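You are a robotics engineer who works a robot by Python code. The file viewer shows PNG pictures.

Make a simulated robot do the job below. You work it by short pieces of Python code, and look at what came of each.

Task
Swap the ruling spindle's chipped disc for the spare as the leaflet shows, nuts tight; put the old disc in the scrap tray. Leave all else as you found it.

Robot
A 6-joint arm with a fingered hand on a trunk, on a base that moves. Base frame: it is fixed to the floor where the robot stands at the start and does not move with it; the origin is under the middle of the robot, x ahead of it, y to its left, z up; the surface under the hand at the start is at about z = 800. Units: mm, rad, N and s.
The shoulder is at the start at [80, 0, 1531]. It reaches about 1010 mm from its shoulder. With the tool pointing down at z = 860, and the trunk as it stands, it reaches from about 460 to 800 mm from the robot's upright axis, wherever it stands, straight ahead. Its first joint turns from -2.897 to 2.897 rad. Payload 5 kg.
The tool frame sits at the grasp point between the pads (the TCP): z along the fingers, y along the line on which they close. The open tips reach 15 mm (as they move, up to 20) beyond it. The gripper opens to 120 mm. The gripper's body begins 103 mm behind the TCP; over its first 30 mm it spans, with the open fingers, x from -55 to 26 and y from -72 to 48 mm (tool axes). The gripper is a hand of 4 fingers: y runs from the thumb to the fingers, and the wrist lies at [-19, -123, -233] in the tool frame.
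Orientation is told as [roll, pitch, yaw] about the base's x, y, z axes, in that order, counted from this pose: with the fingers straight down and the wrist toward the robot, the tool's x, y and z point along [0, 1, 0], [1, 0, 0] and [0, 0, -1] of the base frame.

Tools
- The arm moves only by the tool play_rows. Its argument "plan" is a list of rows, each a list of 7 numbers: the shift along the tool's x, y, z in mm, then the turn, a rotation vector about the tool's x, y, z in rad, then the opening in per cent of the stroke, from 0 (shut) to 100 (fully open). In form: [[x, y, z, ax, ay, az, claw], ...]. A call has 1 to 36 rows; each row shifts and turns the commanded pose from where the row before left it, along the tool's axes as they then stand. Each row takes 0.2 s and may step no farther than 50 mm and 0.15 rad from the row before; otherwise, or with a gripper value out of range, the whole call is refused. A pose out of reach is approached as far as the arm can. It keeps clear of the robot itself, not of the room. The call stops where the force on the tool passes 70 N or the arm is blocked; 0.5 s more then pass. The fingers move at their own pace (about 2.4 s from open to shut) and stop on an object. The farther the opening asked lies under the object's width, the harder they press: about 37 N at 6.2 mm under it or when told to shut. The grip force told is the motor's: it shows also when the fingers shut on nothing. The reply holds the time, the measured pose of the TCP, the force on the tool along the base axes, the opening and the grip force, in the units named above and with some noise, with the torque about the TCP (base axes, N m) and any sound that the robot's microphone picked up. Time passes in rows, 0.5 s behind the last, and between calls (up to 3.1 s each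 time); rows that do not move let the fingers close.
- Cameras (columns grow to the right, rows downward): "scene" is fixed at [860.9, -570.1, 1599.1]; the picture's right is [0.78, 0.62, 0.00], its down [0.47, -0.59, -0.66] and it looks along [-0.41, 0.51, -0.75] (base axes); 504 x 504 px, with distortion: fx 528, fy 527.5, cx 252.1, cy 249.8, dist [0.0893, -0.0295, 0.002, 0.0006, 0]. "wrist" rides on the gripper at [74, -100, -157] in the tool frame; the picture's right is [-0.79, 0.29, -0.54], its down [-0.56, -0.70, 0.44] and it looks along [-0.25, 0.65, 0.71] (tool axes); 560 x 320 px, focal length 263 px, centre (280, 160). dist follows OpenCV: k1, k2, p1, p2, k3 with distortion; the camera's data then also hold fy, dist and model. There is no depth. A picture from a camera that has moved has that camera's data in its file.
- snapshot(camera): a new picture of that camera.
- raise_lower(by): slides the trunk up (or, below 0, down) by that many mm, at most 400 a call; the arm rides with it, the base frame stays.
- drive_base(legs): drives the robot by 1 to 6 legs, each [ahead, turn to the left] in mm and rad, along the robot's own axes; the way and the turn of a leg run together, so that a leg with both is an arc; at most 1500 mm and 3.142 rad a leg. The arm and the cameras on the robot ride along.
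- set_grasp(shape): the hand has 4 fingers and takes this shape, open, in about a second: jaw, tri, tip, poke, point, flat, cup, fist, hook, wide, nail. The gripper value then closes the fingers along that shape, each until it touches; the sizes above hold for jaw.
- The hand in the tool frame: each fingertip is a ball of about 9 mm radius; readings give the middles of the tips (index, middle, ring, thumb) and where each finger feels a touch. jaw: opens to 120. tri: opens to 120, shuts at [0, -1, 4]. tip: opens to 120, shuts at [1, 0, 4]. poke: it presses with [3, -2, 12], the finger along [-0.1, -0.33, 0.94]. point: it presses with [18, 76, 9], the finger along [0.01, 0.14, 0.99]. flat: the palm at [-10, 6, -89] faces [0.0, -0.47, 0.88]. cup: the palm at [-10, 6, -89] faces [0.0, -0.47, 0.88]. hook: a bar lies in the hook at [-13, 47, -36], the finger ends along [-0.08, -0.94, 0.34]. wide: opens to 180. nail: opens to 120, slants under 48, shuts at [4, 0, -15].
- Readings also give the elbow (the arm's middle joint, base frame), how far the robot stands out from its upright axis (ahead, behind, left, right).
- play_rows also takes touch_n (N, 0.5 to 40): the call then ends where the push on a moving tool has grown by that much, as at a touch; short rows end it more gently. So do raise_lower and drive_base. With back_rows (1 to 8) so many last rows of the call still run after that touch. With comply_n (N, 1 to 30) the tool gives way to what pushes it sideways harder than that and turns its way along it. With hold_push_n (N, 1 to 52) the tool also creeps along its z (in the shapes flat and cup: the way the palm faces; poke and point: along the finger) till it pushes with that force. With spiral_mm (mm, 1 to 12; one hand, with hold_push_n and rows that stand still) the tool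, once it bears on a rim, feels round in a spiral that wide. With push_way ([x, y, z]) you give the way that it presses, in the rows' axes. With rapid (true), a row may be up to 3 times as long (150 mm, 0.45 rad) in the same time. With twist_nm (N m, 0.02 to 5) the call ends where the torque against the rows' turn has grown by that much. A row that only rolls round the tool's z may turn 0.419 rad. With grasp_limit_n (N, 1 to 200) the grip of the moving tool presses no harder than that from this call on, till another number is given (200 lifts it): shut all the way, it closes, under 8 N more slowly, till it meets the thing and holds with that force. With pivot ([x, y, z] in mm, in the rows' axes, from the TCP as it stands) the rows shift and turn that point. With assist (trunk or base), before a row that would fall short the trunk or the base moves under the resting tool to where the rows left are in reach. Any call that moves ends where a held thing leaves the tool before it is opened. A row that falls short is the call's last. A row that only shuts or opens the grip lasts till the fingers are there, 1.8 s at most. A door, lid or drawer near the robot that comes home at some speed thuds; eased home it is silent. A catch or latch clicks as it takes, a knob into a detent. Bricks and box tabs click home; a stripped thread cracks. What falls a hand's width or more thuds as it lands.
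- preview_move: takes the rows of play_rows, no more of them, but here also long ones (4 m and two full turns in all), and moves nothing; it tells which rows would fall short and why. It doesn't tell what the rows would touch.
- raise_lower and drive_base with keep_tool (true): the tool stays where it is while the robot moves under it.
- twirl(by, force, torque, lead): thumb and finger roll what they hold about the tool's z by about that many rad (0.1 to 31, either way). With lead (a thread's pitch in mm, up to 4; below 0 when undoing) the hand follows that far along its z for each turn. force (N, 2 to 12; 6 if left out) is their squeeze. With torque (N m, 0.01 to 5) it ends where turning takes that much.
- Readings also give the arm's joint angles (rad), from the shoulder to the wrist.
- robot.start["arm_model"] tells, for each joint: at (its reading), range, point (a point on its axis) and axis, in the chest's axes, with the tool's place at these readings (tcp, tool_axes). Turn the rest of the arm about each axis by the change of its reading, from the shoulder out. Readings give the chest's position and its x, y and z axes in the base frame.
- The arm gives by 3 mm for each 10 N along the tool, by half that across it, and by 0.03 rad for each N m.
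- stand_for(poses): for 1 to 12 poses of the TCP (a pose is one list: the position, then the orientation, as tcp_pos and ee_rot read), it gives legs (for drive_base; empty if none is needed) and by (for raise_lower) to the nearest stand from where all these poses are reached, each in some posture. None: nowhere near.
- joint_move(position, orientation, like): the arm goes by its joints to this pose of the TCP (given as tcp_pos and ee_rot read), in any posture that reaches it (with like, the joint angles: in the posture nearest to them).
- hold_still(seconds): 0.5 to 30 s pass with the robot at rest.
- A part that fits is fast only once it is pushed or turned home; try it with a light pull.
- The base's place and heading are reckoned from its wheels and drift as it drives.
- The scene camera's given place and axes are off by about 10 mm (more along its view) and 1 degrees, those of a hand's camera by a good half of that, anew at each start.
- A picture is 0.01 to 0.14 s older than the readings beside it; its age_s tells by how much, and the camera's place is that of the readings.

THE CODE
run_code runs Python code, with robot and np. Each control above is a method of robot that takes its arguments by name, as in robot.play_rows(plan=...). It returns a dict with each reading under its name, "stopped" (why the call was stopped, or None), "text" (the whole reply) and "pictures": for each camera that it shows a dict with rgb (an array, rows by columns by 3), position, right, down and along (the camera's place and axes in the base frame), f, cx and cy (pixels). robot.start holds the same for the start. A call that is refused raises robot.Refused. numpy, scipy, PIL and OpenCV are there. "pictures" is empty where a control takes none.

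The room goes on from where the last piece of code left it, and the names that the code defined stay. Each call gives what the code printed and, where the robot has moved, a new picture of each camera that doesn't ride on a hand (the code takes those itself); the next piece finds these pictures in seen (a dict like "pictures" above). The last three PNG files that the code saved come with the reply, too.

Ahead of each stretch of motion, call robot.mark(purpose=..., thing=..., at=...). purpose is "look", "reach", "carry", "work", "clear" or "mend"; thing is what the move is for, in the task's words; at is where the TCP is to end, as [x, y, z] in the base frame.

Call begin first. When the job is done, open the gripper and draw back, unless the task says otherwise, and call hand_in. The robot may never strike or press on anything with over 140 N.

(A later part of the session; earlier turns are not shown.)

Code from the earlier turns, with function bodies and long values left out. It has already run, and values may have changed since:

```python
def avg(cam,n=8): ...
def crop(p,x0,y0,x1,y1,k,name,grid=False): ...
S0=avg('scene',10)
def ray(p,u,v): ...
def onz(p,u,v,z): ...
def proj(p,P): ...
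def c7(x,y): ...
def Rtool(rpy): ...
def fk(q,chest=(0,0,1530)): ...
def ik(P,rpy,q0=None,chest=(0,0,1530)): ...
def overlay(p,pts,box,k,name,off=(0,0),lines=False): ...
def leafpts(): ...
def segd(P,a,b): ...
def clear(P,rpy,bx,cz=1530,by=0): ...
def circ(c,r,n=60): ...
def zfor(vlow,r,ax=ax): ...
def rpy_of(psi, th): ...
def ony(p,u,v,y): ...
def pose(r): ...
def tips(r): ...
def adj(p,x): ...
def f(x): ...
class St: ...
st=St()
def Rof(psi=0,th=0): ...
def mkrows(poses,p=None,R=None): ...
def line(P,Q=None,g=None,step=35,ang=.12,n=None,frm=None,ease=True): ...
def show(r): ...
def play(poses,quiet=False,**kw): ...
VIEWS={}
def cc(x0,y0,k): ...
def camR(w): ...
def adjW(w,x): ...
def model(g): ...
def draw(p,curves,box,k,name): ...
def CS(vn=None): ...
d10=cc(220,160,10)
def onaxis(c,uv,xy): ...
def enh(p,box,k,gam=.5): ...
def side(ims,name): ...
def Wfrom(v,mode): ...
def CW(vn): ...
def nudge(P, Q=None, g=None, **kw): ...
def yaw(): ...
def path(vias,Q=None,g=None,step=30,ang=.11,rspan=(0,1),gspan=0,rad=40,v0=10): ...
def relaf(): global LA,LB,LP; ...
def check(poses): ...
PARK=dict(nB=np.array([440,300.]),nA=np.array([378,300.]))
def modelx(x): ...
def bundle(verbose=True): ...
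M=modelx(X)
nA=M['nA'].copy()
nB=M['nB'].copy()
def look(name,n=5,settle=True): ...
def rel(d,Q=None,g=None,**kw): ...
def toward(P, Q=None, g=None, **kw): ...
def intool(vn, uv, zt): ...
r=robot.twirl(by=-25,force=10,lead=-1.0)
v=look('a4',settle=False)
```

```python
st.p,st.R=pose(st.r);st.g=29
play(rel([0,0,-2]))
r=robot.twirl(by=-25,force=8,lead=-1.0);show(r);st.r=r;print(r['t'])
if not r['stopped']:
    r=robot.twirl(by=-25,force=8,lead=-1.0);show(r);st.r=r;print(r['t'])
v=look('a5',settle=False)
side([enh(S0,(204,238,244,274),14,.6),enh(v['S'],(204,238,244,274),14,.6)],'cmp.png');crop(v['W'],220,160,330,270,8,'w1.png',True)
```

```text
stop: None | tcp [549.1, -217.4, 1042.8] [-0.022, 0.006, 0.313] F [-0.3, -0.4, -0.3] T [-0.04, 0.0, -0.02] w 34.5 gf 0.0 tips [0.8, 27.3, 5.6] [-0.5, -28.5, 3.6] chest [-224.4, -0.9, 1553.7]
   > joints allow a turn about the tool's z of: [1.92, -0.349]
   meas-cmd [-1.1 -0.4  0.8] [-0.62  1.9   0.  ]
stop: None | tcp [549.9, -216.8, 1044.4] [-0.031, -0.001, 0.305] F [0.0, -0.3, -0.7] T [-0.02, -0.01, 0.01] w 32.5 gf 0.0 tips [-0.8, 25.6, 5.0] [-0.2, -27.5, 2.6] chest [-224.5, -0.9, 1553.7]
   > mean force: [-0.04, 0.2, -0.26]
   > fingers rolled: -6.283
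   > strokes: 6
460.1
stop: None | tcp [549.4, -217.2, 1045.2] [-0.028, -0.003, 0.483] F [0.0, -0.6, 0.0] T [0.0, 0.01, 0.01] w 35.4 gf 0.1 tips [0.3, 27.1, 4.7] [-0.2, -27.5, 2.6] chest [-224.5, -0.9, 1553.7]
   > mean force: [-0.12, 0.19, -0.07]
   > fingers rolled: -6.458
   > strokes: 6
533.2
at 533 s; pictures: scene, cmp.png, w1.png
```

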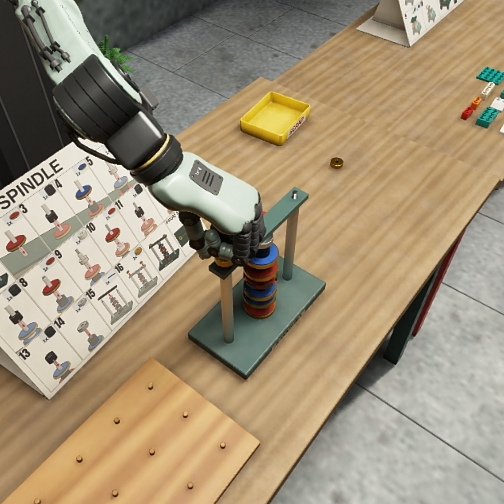

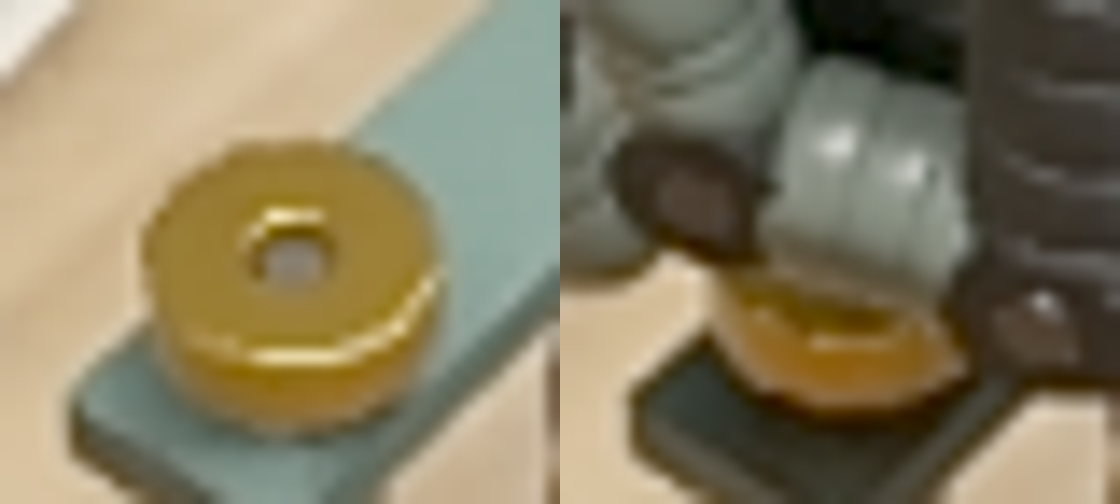

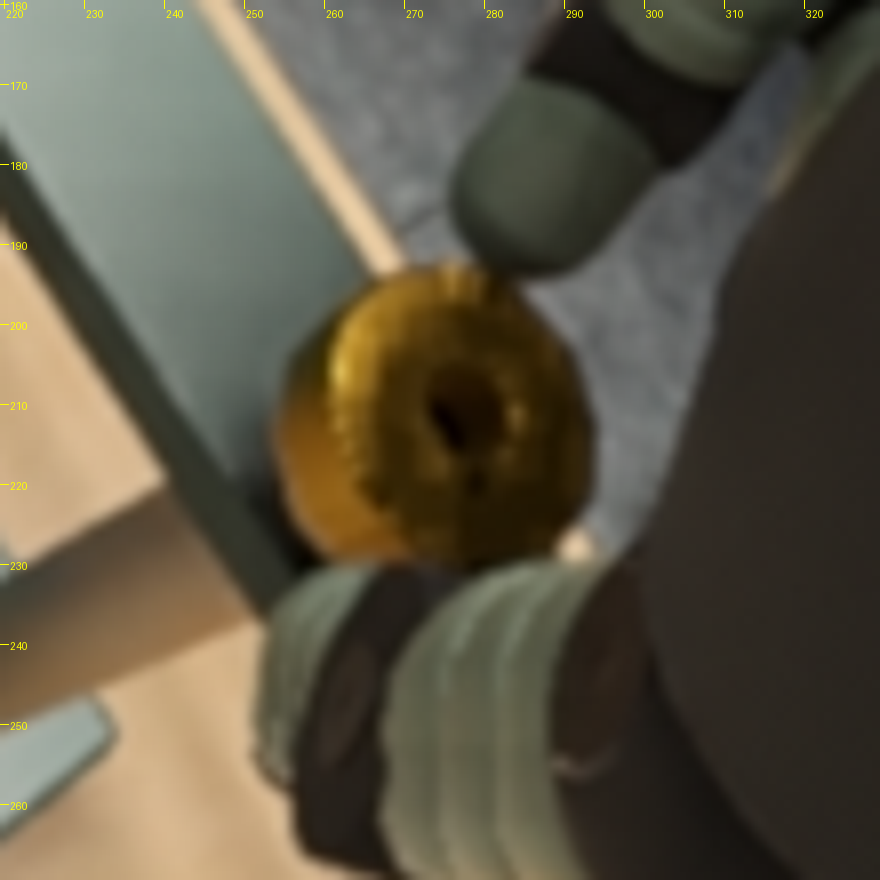

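```python
st.p,st.R=pose(st.r);st.g=29
play(rel([0,0,-1.5],Rtool([-.01,0,yaw()])))
for i in range(2):
    r=robot.twirl(by=-25,force=8,lead=-1.0);show(r);st.r=r;print(r['t'])
    if r['stopped']: break
v=look('a6',settle=False)
side([enh(S0,(204,238,244,274),14,.6),enh(v['S'],(204,238,244,274),14,.6)],'cmp.png');crop(v['W'],220,160,330,270,8,'w1.png',True)
```

```text
stop: None | tcp [548.8, -217.0, 1043.8] [-0.012, -0.001, 0.484] F [-0.6, -0.4, -0.4] T [0.0, 0.0, 0.03] w 36.4 gf 0.1 tips [0.3, 27.1, 4.7] [-0.2, -27.5, 2.6] chest [-224.4, -1.0, 1553.7]
   > joints allow a turn about the tool's z of: [2.094, -0.175]
   meas-cmd [-0.6  0.2  0.1] [-1.31 -1.82  1.  ]
stop: None | tcp [550.8, -218.1, 1046.6] [-0.028, -0.001, 0.315] F [-0.9, -0.1, 0.2] T [0.01, -0.01, -0.02] w 36.2 gf 0.2 tips [0.8, 27.3, 4.6] [-0.3, -27.4, 3.7] chest [-224.5, -0.9, 1553.7]
   > mean force: [0.08, 0.2, -0.2]
   > fingers rolled: -6.109
   > strokes: 6
605.0
stop: it has come off its thread and is still held | tcp [549.7, -217.2, 1050.1] [-0.027, 0.006, 0.489] F [0.0, 0.6, -1.1] T [0.0, 0.02, 0.0] w 22.6 gf 8.0 tips [2.6, 20.1, 4.8] [1.1, -21.5, 4.3] chest [-224.4, -0.9, 1553.7]
   > touch: [[1.0, 14.0, 5.3], -, -, [0.5, -15.2, 3.4]]
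   > fingers rolled: -2.269
   > strokes: 2
   > stopped: it has come off its thread and is still held
629.3
at 629 s; pictures: scene, cmp.png, w1.png
```

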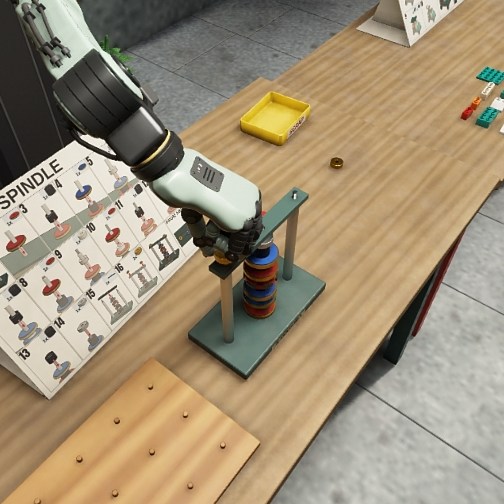

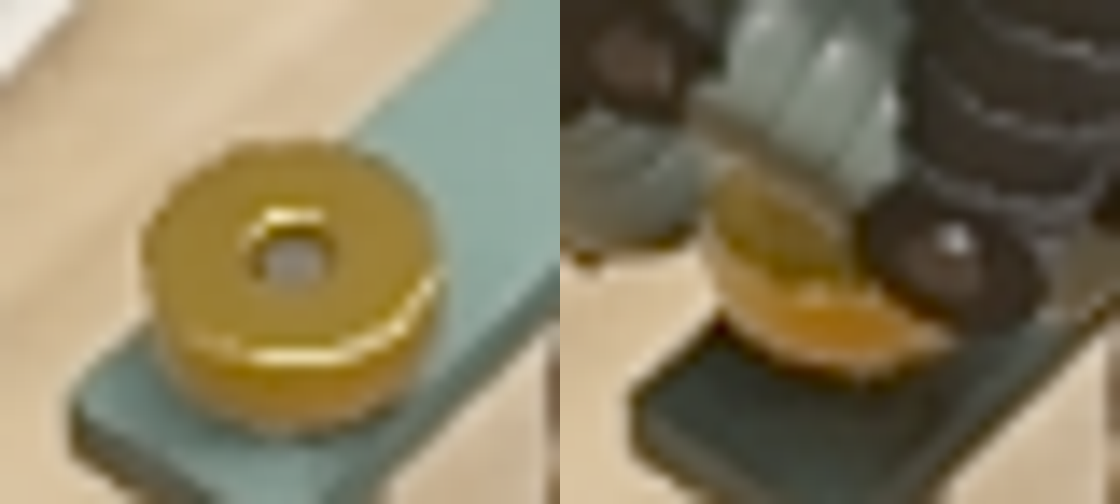

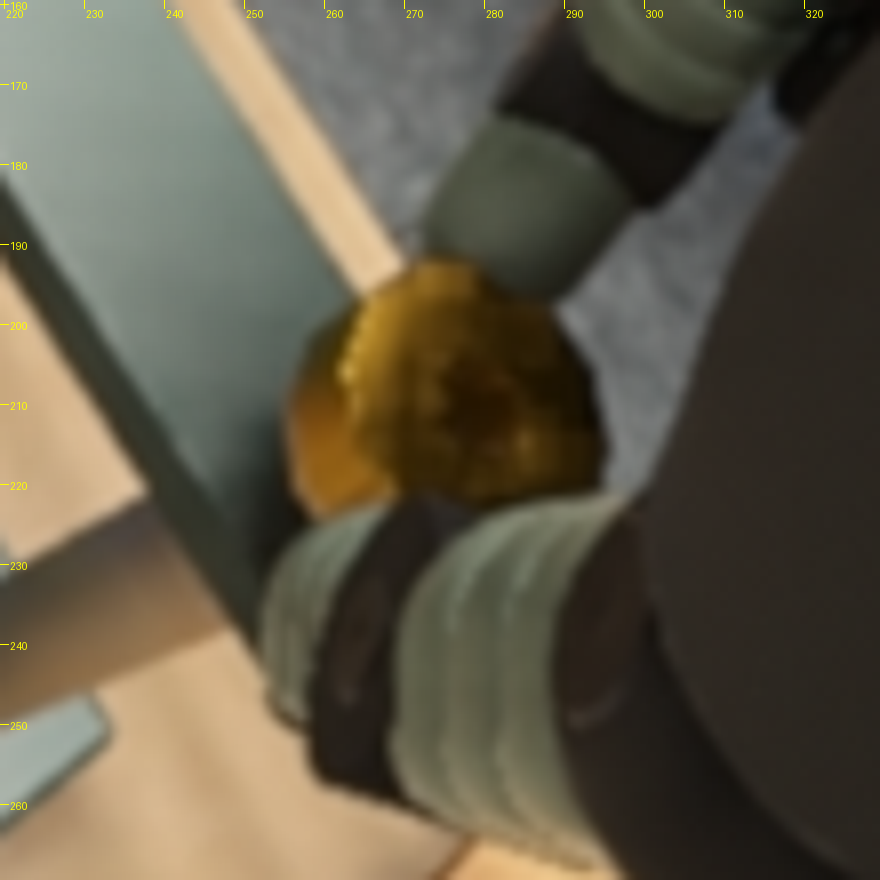

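```python
st.p,st.R=pose(st.r);st.g=0
PARK['nA']=np.array([376,305.])
ps=path([st.p+[0,0,42],[520,0,1095],[400,250,1000],[*PARK['nA'],890],[*PARK['nA'],828]],Rof(.3),0,step=40,rspan=(.08,.8),rad=[25,100,100,40])
if check(ps):
    robot.mark(purpose='carry',thing='second brass nut of the bridge',at=[376,305,816])
    play(ps)
    r=play(rel([0,0,-18],step=2),touch_n=2)
    v=look('p5',settle=False);crop(v['W'],220,160,330,270,6,'w1.png',True)
```

```text
22 rows; leaflet clearance 158 ik 0.0 every row is in reach
stop: None | tcp [376.6, 304.9, 827.2] [0.001, -0.004, 0.307] F [-1.1, -0.3, 0.0] T [0.0, 0.0, -0.01] w 22.0 gf 11.7 tips [1.3, 19.3, 4.7] [0.6, -21.9, 2.2] chest [-224.4, -0.4, 1553.7]
   > touch: [[1.6, 13.4, 5.3], -, -, [1.0, -14.8, 3.1]]
   > joints allow a turn about the tool's z of: [1.047, -1.222]
   meas-cmd [ 0.6 -0.1 -0.8] [ 2.15 -3.52  7.  ]
stop: stopped in row 9: the force on the tool changed by as much as was asked; the commanded pose now lies on the row's line, as far along as the tool got | tcp [376.0, 304.8, 816.0] [0.0, -0.004, 0.297] F [0.6, 0.7, 0.4] T [0.0, 0.04, 0.0] w 21.8 gf 12.1 tips [0.9, 18.9, 5.3] [-0.8, -22.0, 3.9] chest [-224.6, -0.6, 1553.6]
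   > touch: [[1.5, 13.6, 5.1], -, -, [0.1, -14.1, 4.0]]
   > joints allow a turn about the tool's z of: [0.873, -1.047]
   > stopped in row 9: the force on the tool changed by as much as was asked; the commanded pose now lies on the row's line, as far along as the tool got
   meas-cmd [0. 0. 0.] [0. 0. 0.]
at 636 s; pictures: scene, w1.png
```

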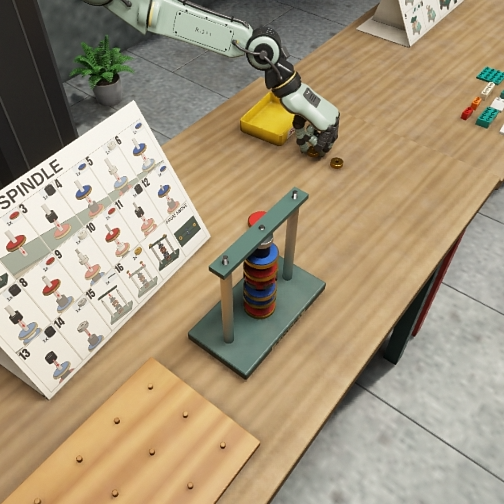

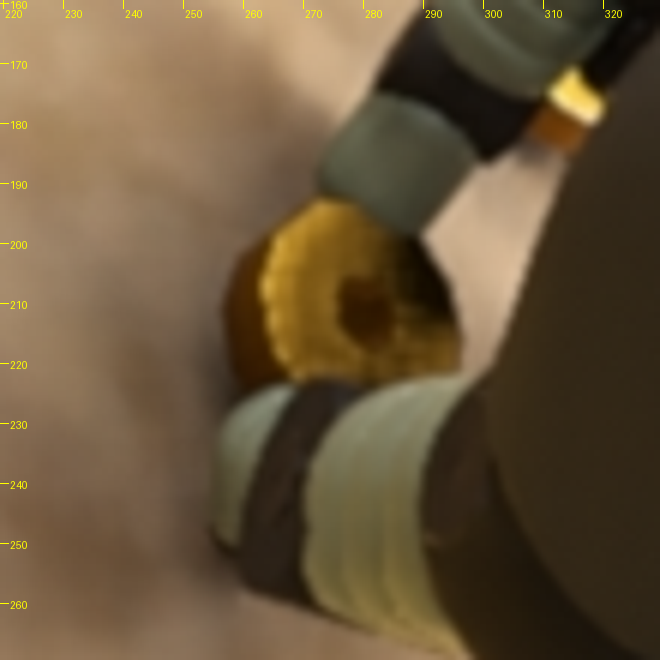

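```python
robot.mark(purpose='clear',thing='second brass nut of the bridge',at=[376,305,870])
st.R=Rof(.3)
play([(st.p+[0,0,.5],st.R,33)]*2,quiet=True)
v=look('p6',settle=False);crop(v['W'],220,160,330,270,6,'w0.png',True)
play(path([st.p+[0,0,70],[420,230,1000]],Rof(.15),50,gspan=.25,rspan=(.3,1),step=40),quiet=True)
r=robot.set_grasp(shape='tri');st.r=r;st.g=100;show(r);print(r['fingertips'])
sp=M['sp'].copy()
ps=path([[500,60,1085],[sp[0],sp[1],1085],[sp[0],sp[1],1055]],Rof(0),40,step=40,rspan=(0,.7),rad=[80,25])
if check(ps):
    robot.mark(purpose='reach',thing='bridge',at=[550,-131,1027])
    play(ps);v=look('b1');show(st.r);print(st.r['fingertips'])
    draw(CW('b1'),[np.linspace(M['b2'],M['b4'],60),np.linspace(M['b1'],M['b3'],60),circ(sp+[0,0,4],3,12),circ(nA-[0,0,1.5],3,12),circ(nB-[0,0,1.5],3,12)],(100,100,440,320),4,'w1.png')
    crop(v['S'],200,150,340,290,8,'s1.png',True)
```

```text
stop: None | tcp [420.5, 230.9, 999.0] [0.002, 0.0, 0.153] F [0.9, 0.2, 0.9] T [-0.03, -0.03, -0.01] w 109.0 gf 0.0 tips [11.5, 66.2, 4.2] [0.0, -68.4, 1.3] chest [-224.5, -0.5, 1553.7]
[[11.5, 66.2, 4.2], [-11.8, 63.3, 5.6], [-33.6, -7.5, -66.6], [0.0, -68.4, 1.3]]
14 rows; leaflet clearance 157 ik 0.0 every row is in reach
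stop: None | tcp [549.8, -131.0, 1056.2] [0.003, 0.0, 0.003] F [0.0, -0.4, -0.3] T [-0.07, 0.02, -0.02] w 47.5 gf 0.1 tips [10.8, 32.1, 5.5] [-0.3, -33.9, 4.5] chest [-224.7, -0.6, 1553.7]
   > joints allow a turn about the tool's z of: [1.745, -1.047]
   meas-cmd [-0.07  0.6   1.2 ] [3. 0. 3.]
stop: None | tcp [550.0, -130.9, 1056.2] [0.001, 0.0, 0.003] F [-0.4, 0.5, -0.3] T [0.0, 0.01, 0.02] w 47.5 gf 0.1 tips [10.8, 32.1, 5.5] [-0.3, -33.9, 4.5] chest [-224.6, -0.7, 1553.7]
   > mean force: [-0.05, 0.28, -0.38]
[[10.8, 32.1, 5.5], [-11.1, 33.0, 5.1], [-33.6, -7.5, -66.6], [-0.3, -33.9, 4.5]]
at 645 s; pictures: scene, w0.png, w1.png, s1.png
```

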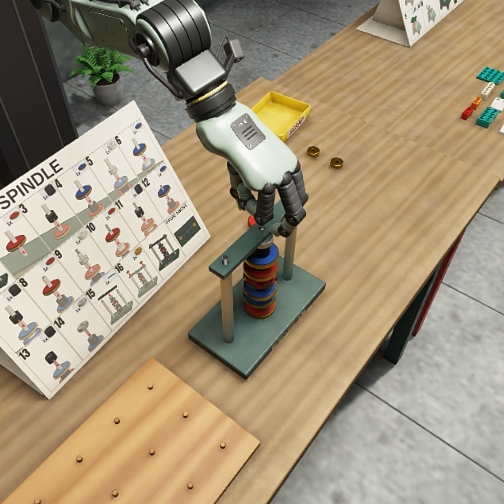

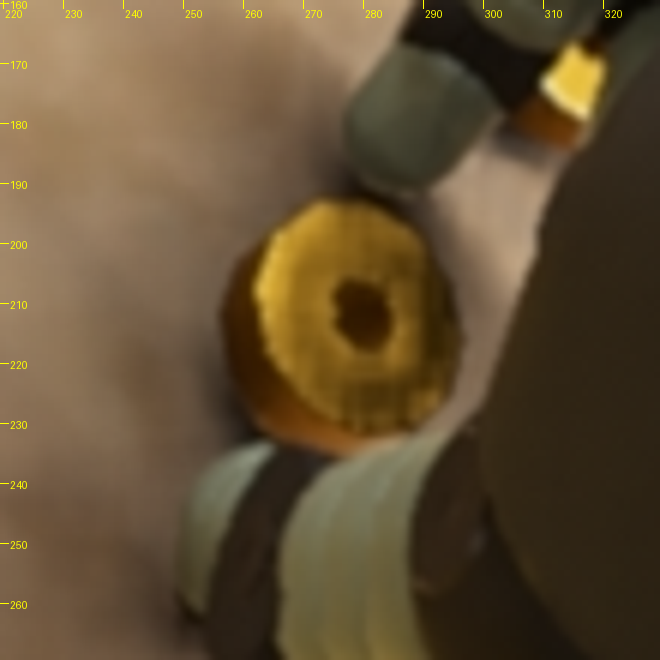

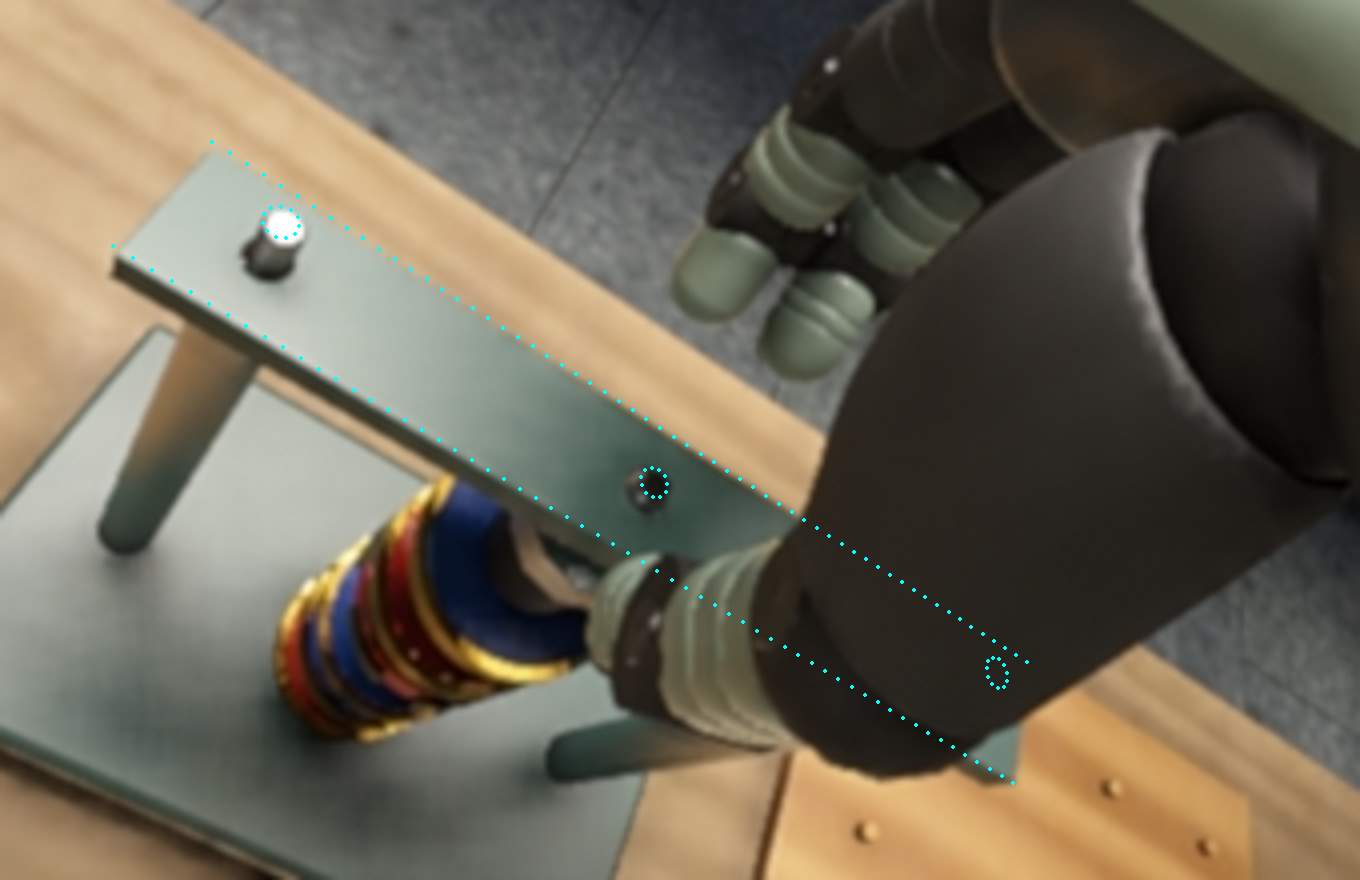

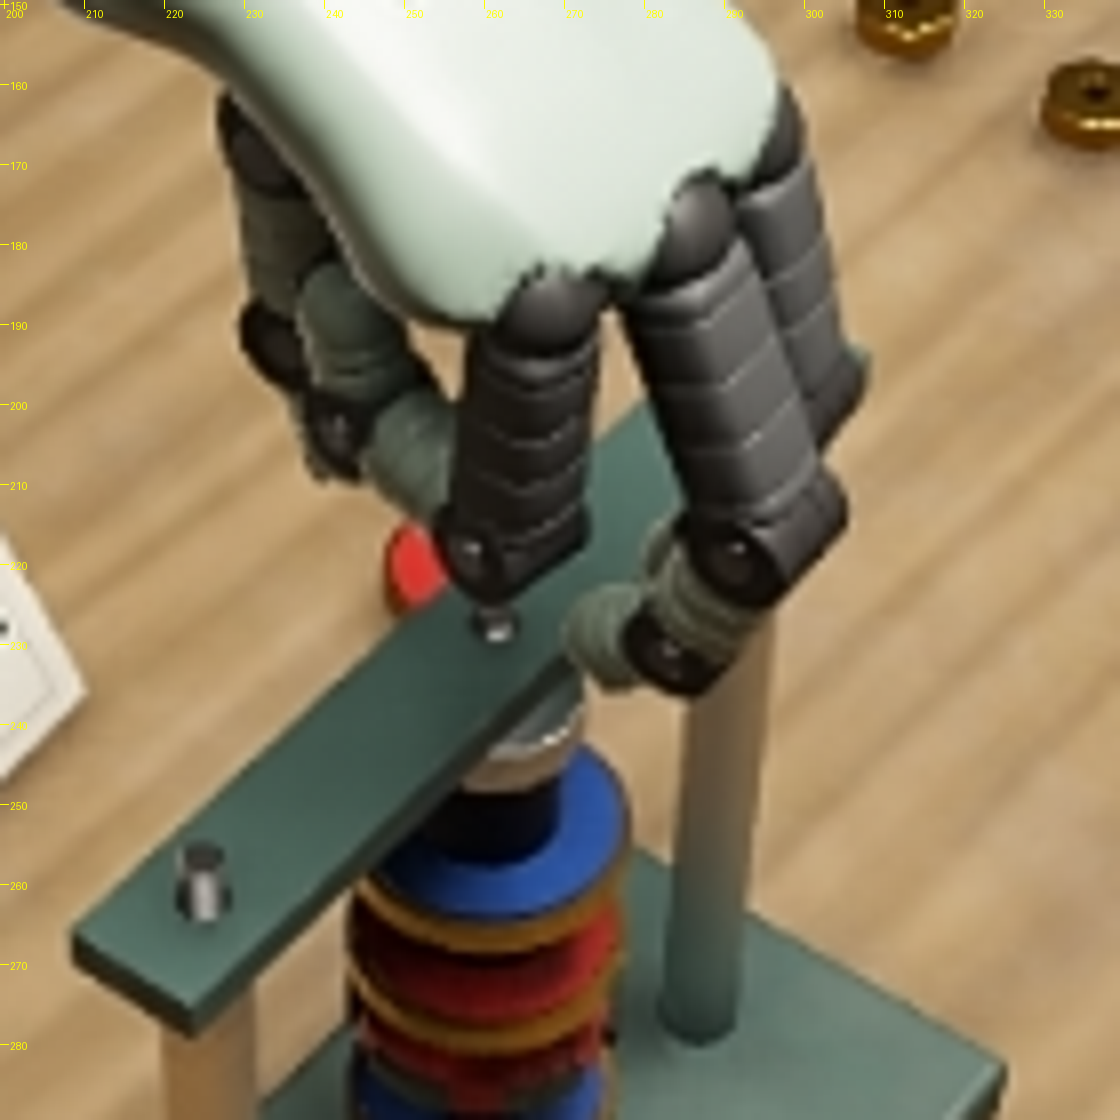

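```python
play(toward([550,-131.5,1027.5],None,33,step=10))
r=play(rel([0,0,0],None,0,n=1),grasp_limit_n=15)
v=look('b2');show(st.r);print(st.r['fingertips'])
crop(v['W'],100,80,440,320,4,'w1.png');crop(v['S'],200,170,340,290,8,'s1.png',True)
```

```text
stop: None | tcp [550.2, -132.2, 1026.9] [0.003, 0.0, 0.003] F [-0.4, 0.6, 0.3] T [-0.05, 0.03, -0.04] w 40.1 gf 0.1 tips [11.0, 28.0, 5.7] [-0.1, -29.6, 2.7] chest [-224.4, -0.8, 1553.7]
   > joints allow a turn about the tool's z of: [1.571, -0.873]
   meas-cmd [ 0.33 -0.    0.6 ] [3. 0. 3.]
stop: None | tcp [550.1, -131.9, 1027.0] [0.003, 0.0, 0.003] F [-0.4, -0.4, 0.1] T [0.07, -0.02, -0.02] w 23.6 gf 15.4 tips [10.9, 19.8, 5.4] [0.7, -20.7, 3.2] chest [-224.5, -0.7, 1553.7]
   > mean force: [0.08, 0.14, -0.06]
   > touch: [[11.3, 14.4, 5.5], [-11.3, 14.5, 3.7], -, [-0.4, -14.7, 1.8]]
   > joints allow a turn about the tool's z of: [1.571, -0.873]
   meas-cmd [0.23 0.3  0.7 ] [3. 0. 3.]
stop: None | tcp [550.2, -132.2, 1026.9] [0.003, 0.0, 0.003] F [-0.2, 0.1, -0.4] T [0.02, 0.02, -0.01] w 23.1 gf 14.9 tips [10.9, 19.8, 5.4] [-0.1, -21.9, 2.3] chest [-224.4, -0.8, 1553.7]
   > mean force: [0.01, -0.01, 0.01]
   > touch: [[10.6, 13.6, 4.8], [-11.2, 14.7, 3.5], -, [0.2, -14.2, 2.8]]
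[[10.9, 19.8, 5.4], [-11.5, 20.1, 4.0], [-32.9, -7.1, -75.2], [-0.1, -21.9, 2.3]]
at 648 s; pictures: scene, w1.png, s1.png
```

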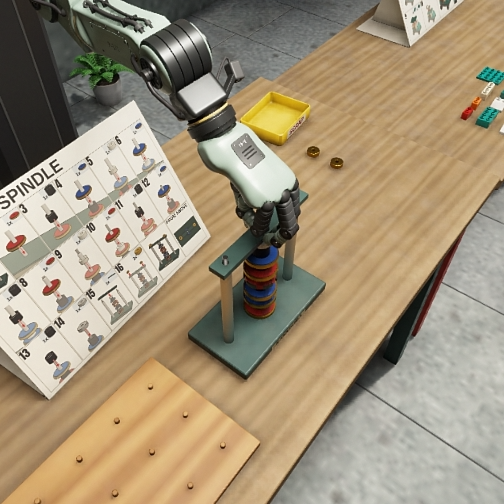

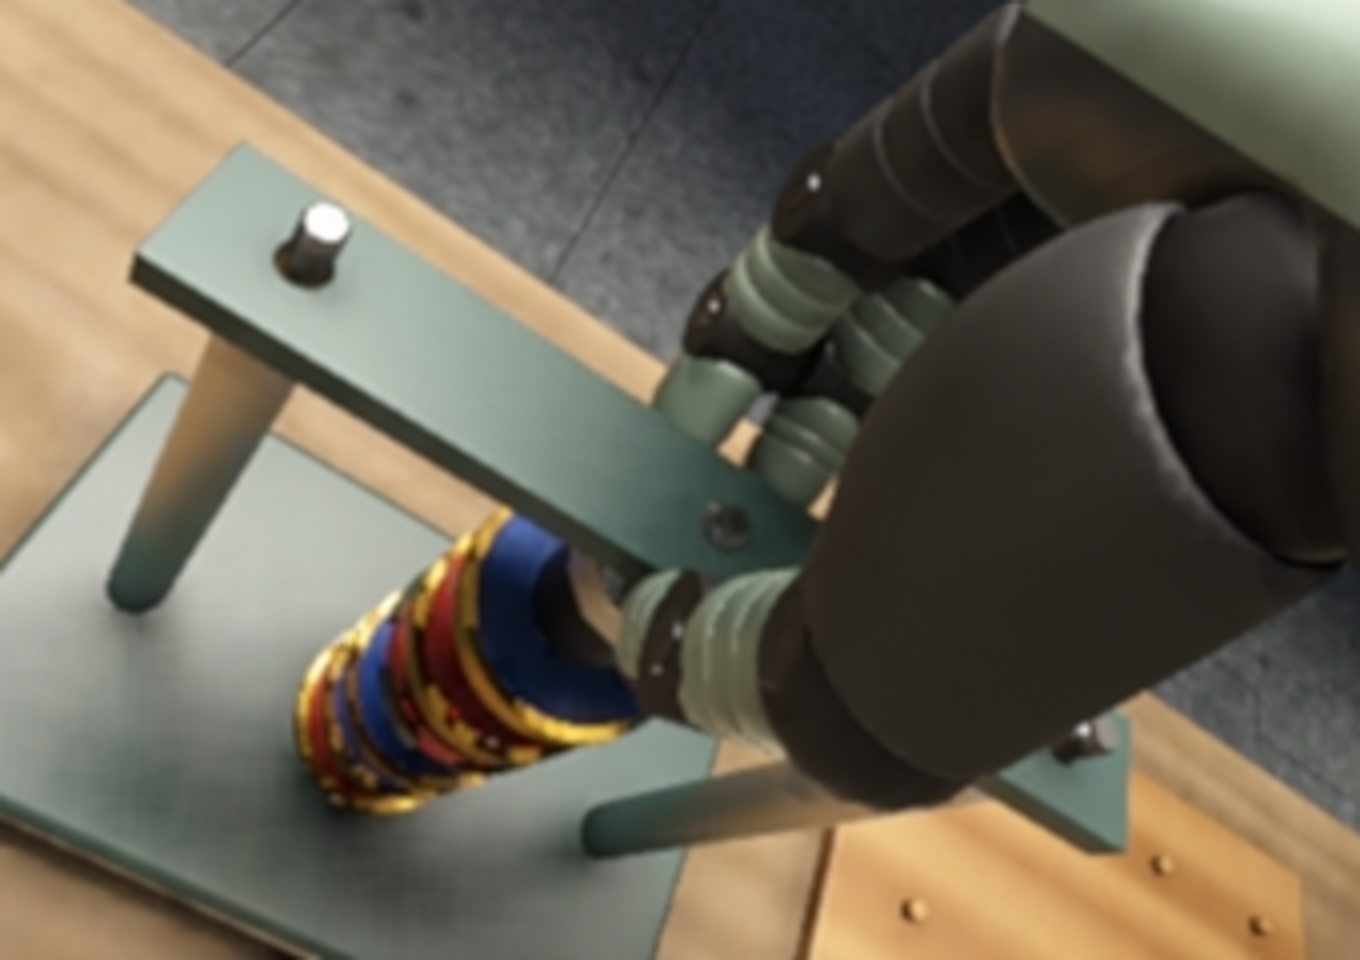

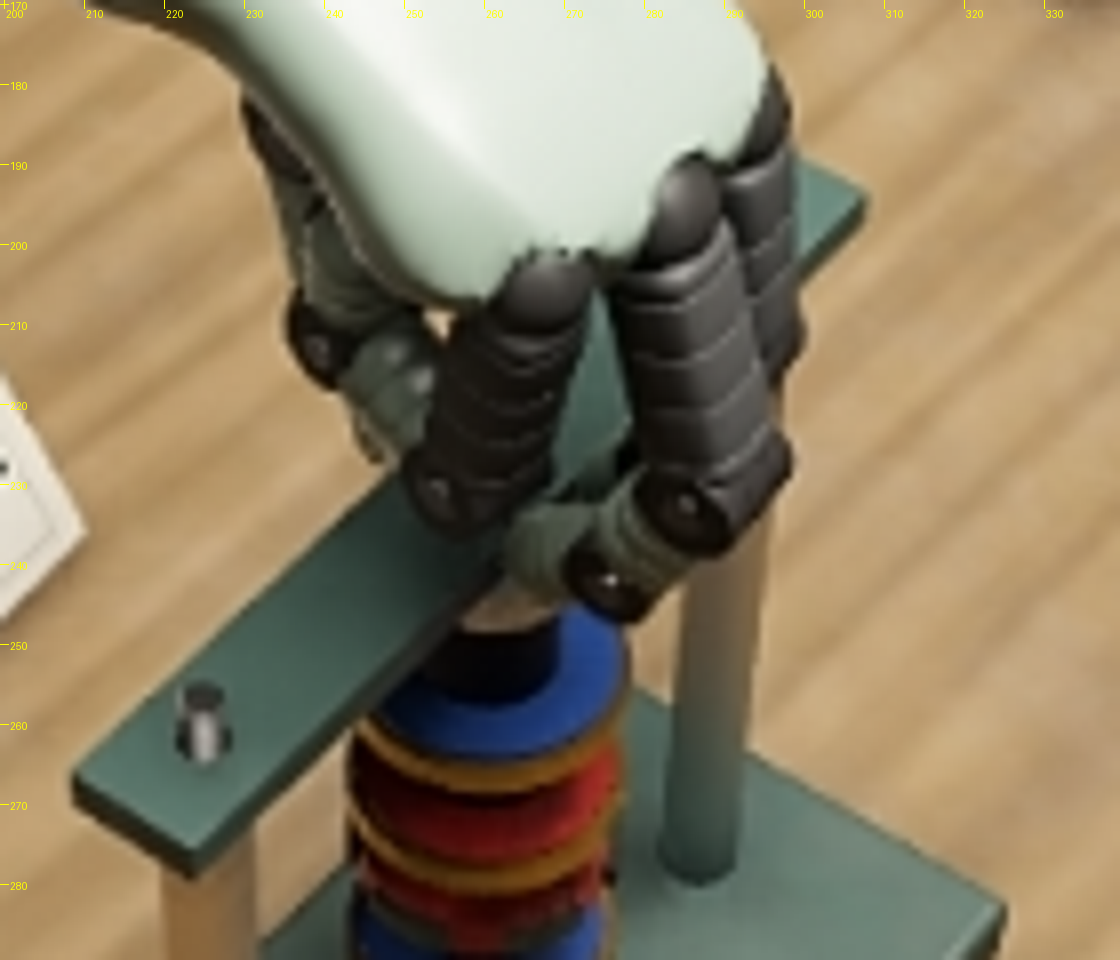

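```python
REF_bridge=dict(p=st.p.copy(),R=st.R.copy(),meas=pose(st.r))
robot.mark(purpose='carry',thing='bridge',at=[495,125,816])
r=play(rel([0,0,26],step=3),touch_n=8)
v=look('b3');show(st.r)
crop(v['W'],100,80,440,320,4,'w1.png');crop(v['S'],200,160,340,290,8,'s1.png',True)
for x in (490,495,500,505): print(x,clear((x,125,813),[0,0,0],-224.6,1553.7)[:2])
```

```text
stop: None | tcp [549.3, -133.8, 1052.0] [0.001, 0.0, 0.003] F [0.1, 1.0, -1.7] T [-0.02, -0.02, -0.02] w 23.0 gf 15.3 tips [10.9, 19.8, 5.4] [-0.1, -21.9, 2.3] chest [-224.2, -0.6, 1553.7]
   > touch: [[10.6, 14.4, 5.3], [-12.2, 13.7, 4.1], -, [0.6, -14.2, 2.7]]
   > joints allow a turn about the tool's z of: [1.745, -1.047]
   meas-cmd [-0.57 -1.6  -0.3 ] [1. 0. 3.]
stop: None | tcp [549.3, -133.8, 1052.0] [0.003, 0.0, 0.003] F [0.2, -0.1, -1.6] T [0.0, -0.01, -0.01] w 23.0 gf 15.1 tips [10.9, 19.8, 5.4] [-0.1, -21.9, 2.3] chest [-224.2, -0.9, 1553.7]
   > mean force: [-0.04, 0.41, -1.58]
   > touch: [[10.8, 13.4, 5.0], [-11.3, 13.6, 3.3], -, [1.0, -14.1, 2.8]]
490 (0, [152, 141, 202])
495 (0, [152, 142, 204])
500 (0, [152, 143, 207])
505 (0, [153, 146, 209])
at 651 s; pictures: scene, w1.png, s1.png
```

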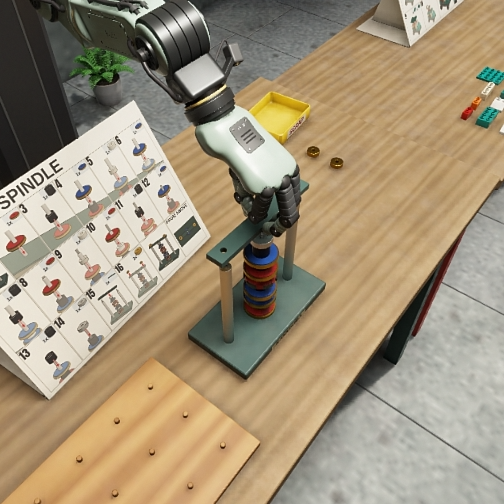

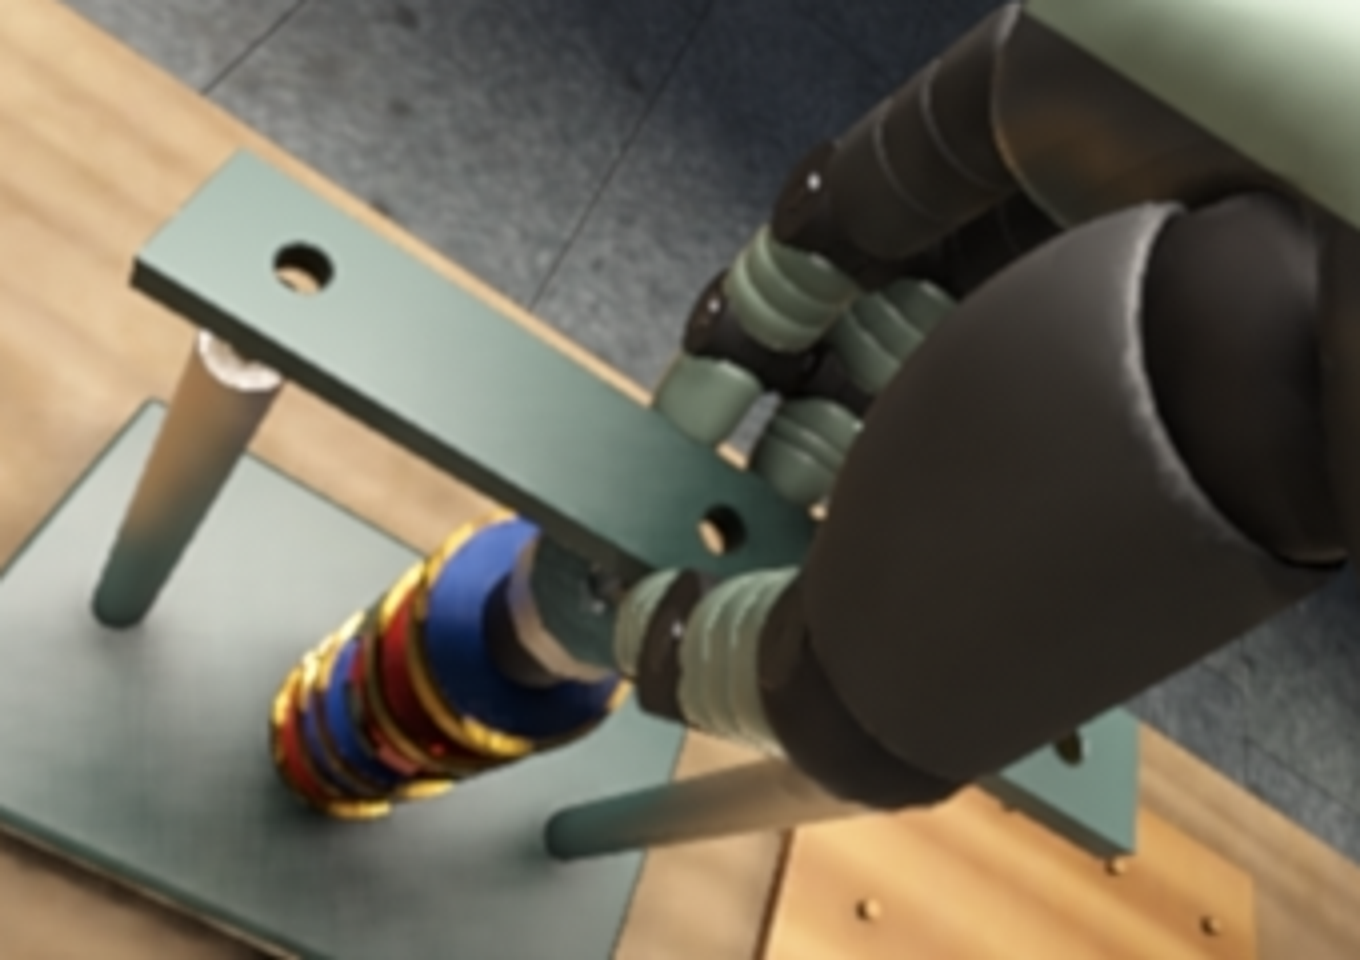

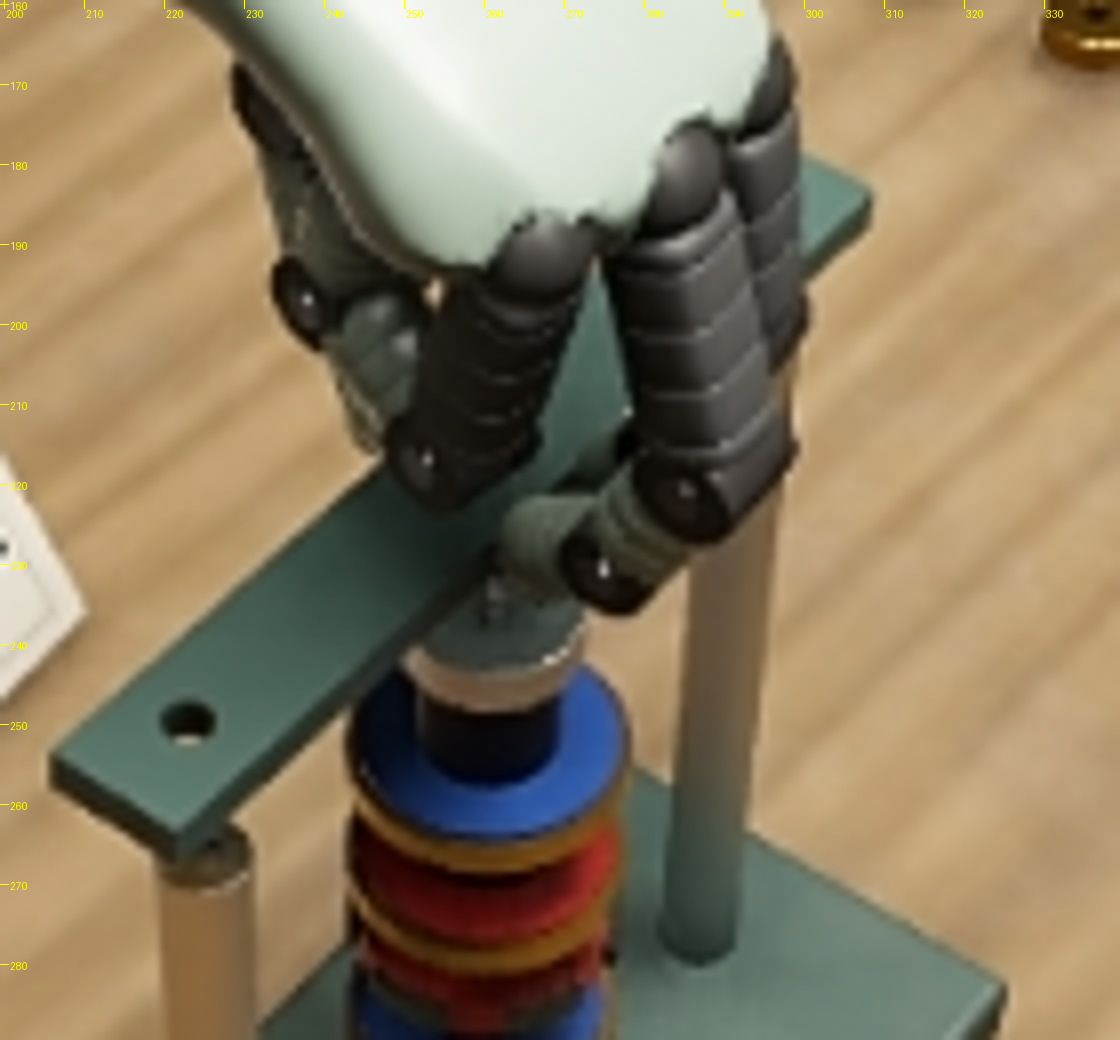

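```python
PARK['br']=np.array([500,125.])
ps=path([st.p+[0,0,22],[500,125,1074],[500,125,826]],Rof(0),0,step=32,rad=[15,70])
if check(ps):
    play(ps)
    r=play(rel([0,0,-18],step=2),touch_n=2.5)
    v=look('p7');show(st.r);crop(v['W'],100,80,440,320,4,'w1.png')
```

```text
18 rows; leaflet clearance 143 ik 0.0 every row is in reach
stop: None | tcp [500.3, 123.1, 826.6] [0.003, 0.0, 0.003] F [-0.4, -0.1, -1.4] T [-0.02, 0.05, -0.02] w 23.0 gf 14.8 tips [10.9, 19.8, 5.4] [-0.1, -21.9, 2.3] chest [-224.1, -0.6, 1553.7]
   > touch: [[11.5, 14.3, 5.7], [-11.5, 14.3, 5.1], -, [-0.2, -14.0, 2.7]]
   > joints allow a turn about the tool's z of: [0.524, -0.698]
   meas-cmd [ 0.3 -1.9  0.6] [3. 0. 3.]
stop: stopped in row 8: the force on the tool changed by as much as was asked; the commanded pose now lies on the row's line, as far along as the tool got | tcp [499.5, 125.1, 814.7] [0.003, 0.0, 0.003] F [1.0, 0.0, -0.8] T [0.0, -0.01, 0.02] w 23.1 gf 14.6 tips [10.9, 19.8, 5.4] [-0.1, -21.9, 2.3] chest [-224.6, -0.7, 1553.7]
   > touch: [[11.8, 14.8, 5.1], [-12.0, 13.9, 4.1], -, [-0.1, -14.5, 2.7]]
   > joints allow a turn about the tool's z of: [0.524, -0.175]
   > stopped in row 8: the force on the tool changed by as much as was asked; the commanded pose now lies on the row's line, as far along as the tool got
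   meas-cmd [0. 0. 0.] [0. 0. 0.]
stop: None | tcp [499.6, 125.2, 814.7] [0.003, 0.0, 0.003] F [0.7, -0.8, 0.5] T [0.01, -0.02, 0.03] w 23.1 gf 15.3 tips [10.9, 19.8, 5.4] [-1.4, -22.3, 3.1] chest [-224.5, -0.7, 1553.7]
   > mean force: [-0.28, -0.41, -0.7]
   > touch: [[10.3, 14.0, 6.4], [-12.5, 13.3, 4.6], -, [-1.5, -14.7, 2.9]]
at 658 s; pictures: scene, w1.png
```

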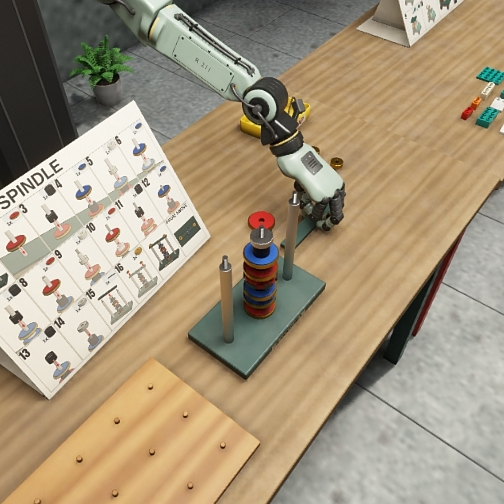

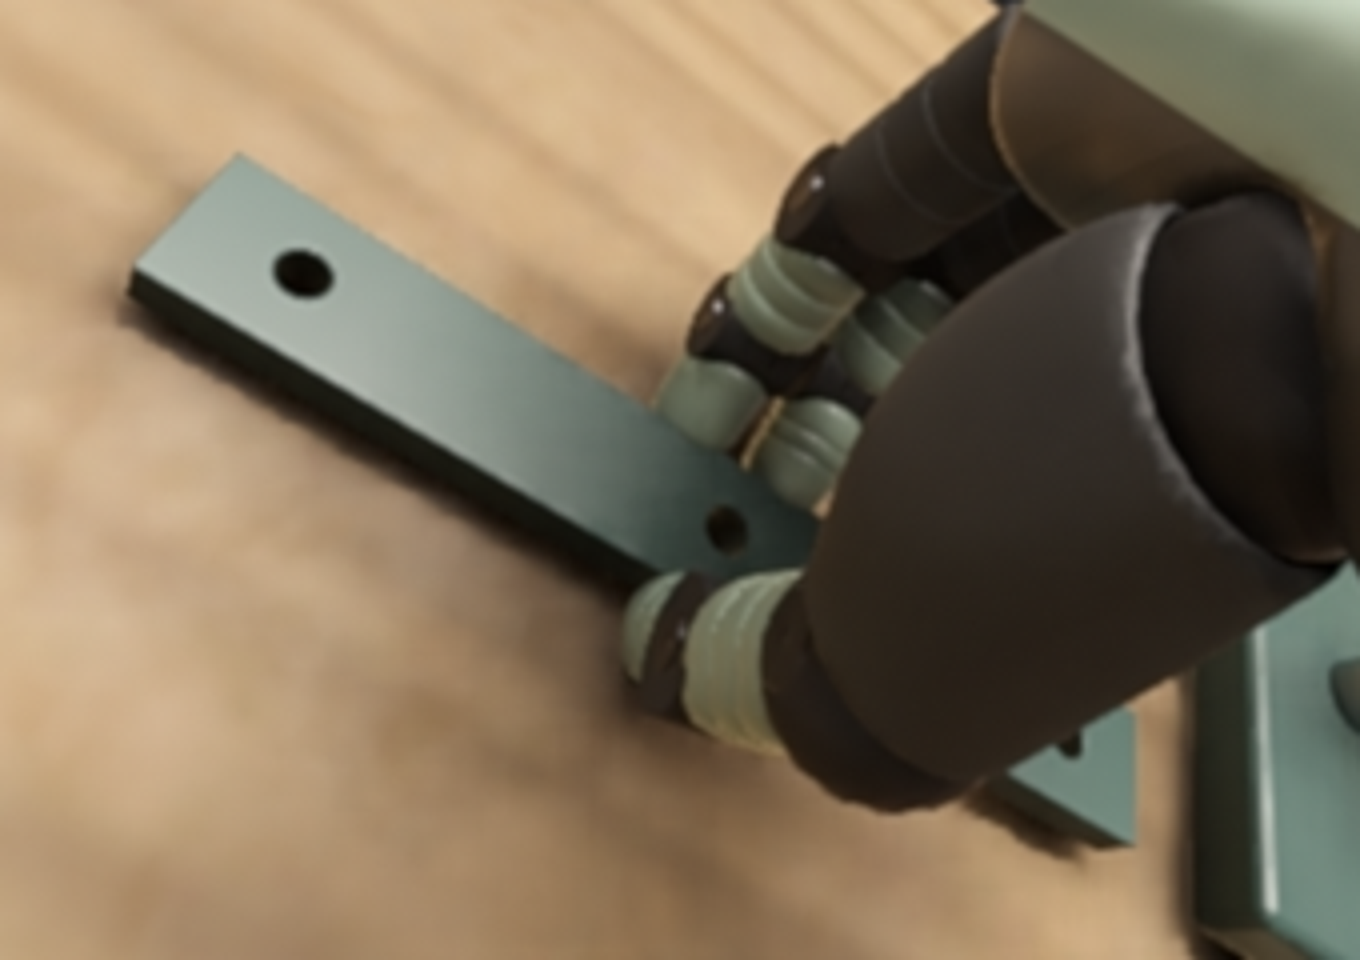

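```python
robot.mark(purpose='clear',thing='bridge',at=[500,125,816])
st.R=Rof(0)
play([(st.p+[0,0,.5],st.R,33)]*2)
v=look('p8',10,settle=False);crop(v['W'],100,80,440,320,4,'w1.png')
crop(v['S'],235,200,290,300,14,'s1.png',True)
C=CS('p8');ax=np.array([549.9,-131.6])
draw(C,[circ((*ax,1030),3,14),circ((*ax,1008),16),circ((*ax,996),16),circ((*ax,973),28),circ((*ax,965),28),circ((417,47.5,813),28)],(235,200,290,300),14,'s2.png')
```

```text
stop: None | tcp [499.8, 125.4, 815.6] [0.001, 0.0, 0.003] F [0.1, 0.4, 1.0] T [0.03, -0.01, 0.0] w 39.7 gf 0.1 tips [11.0, 28.8, 4.9] [0.3, -29.2, 3.0] chest [-224.5, -0.6, 1553.7]
   > joints allow a turn about the tool's z of: [0.524, -0.175]
   meas-cmd [0.3 0.3 0.4] [1. 0. 3.]
at 660 s; pictures: scene, w1.png, s1.png, s2.png
```

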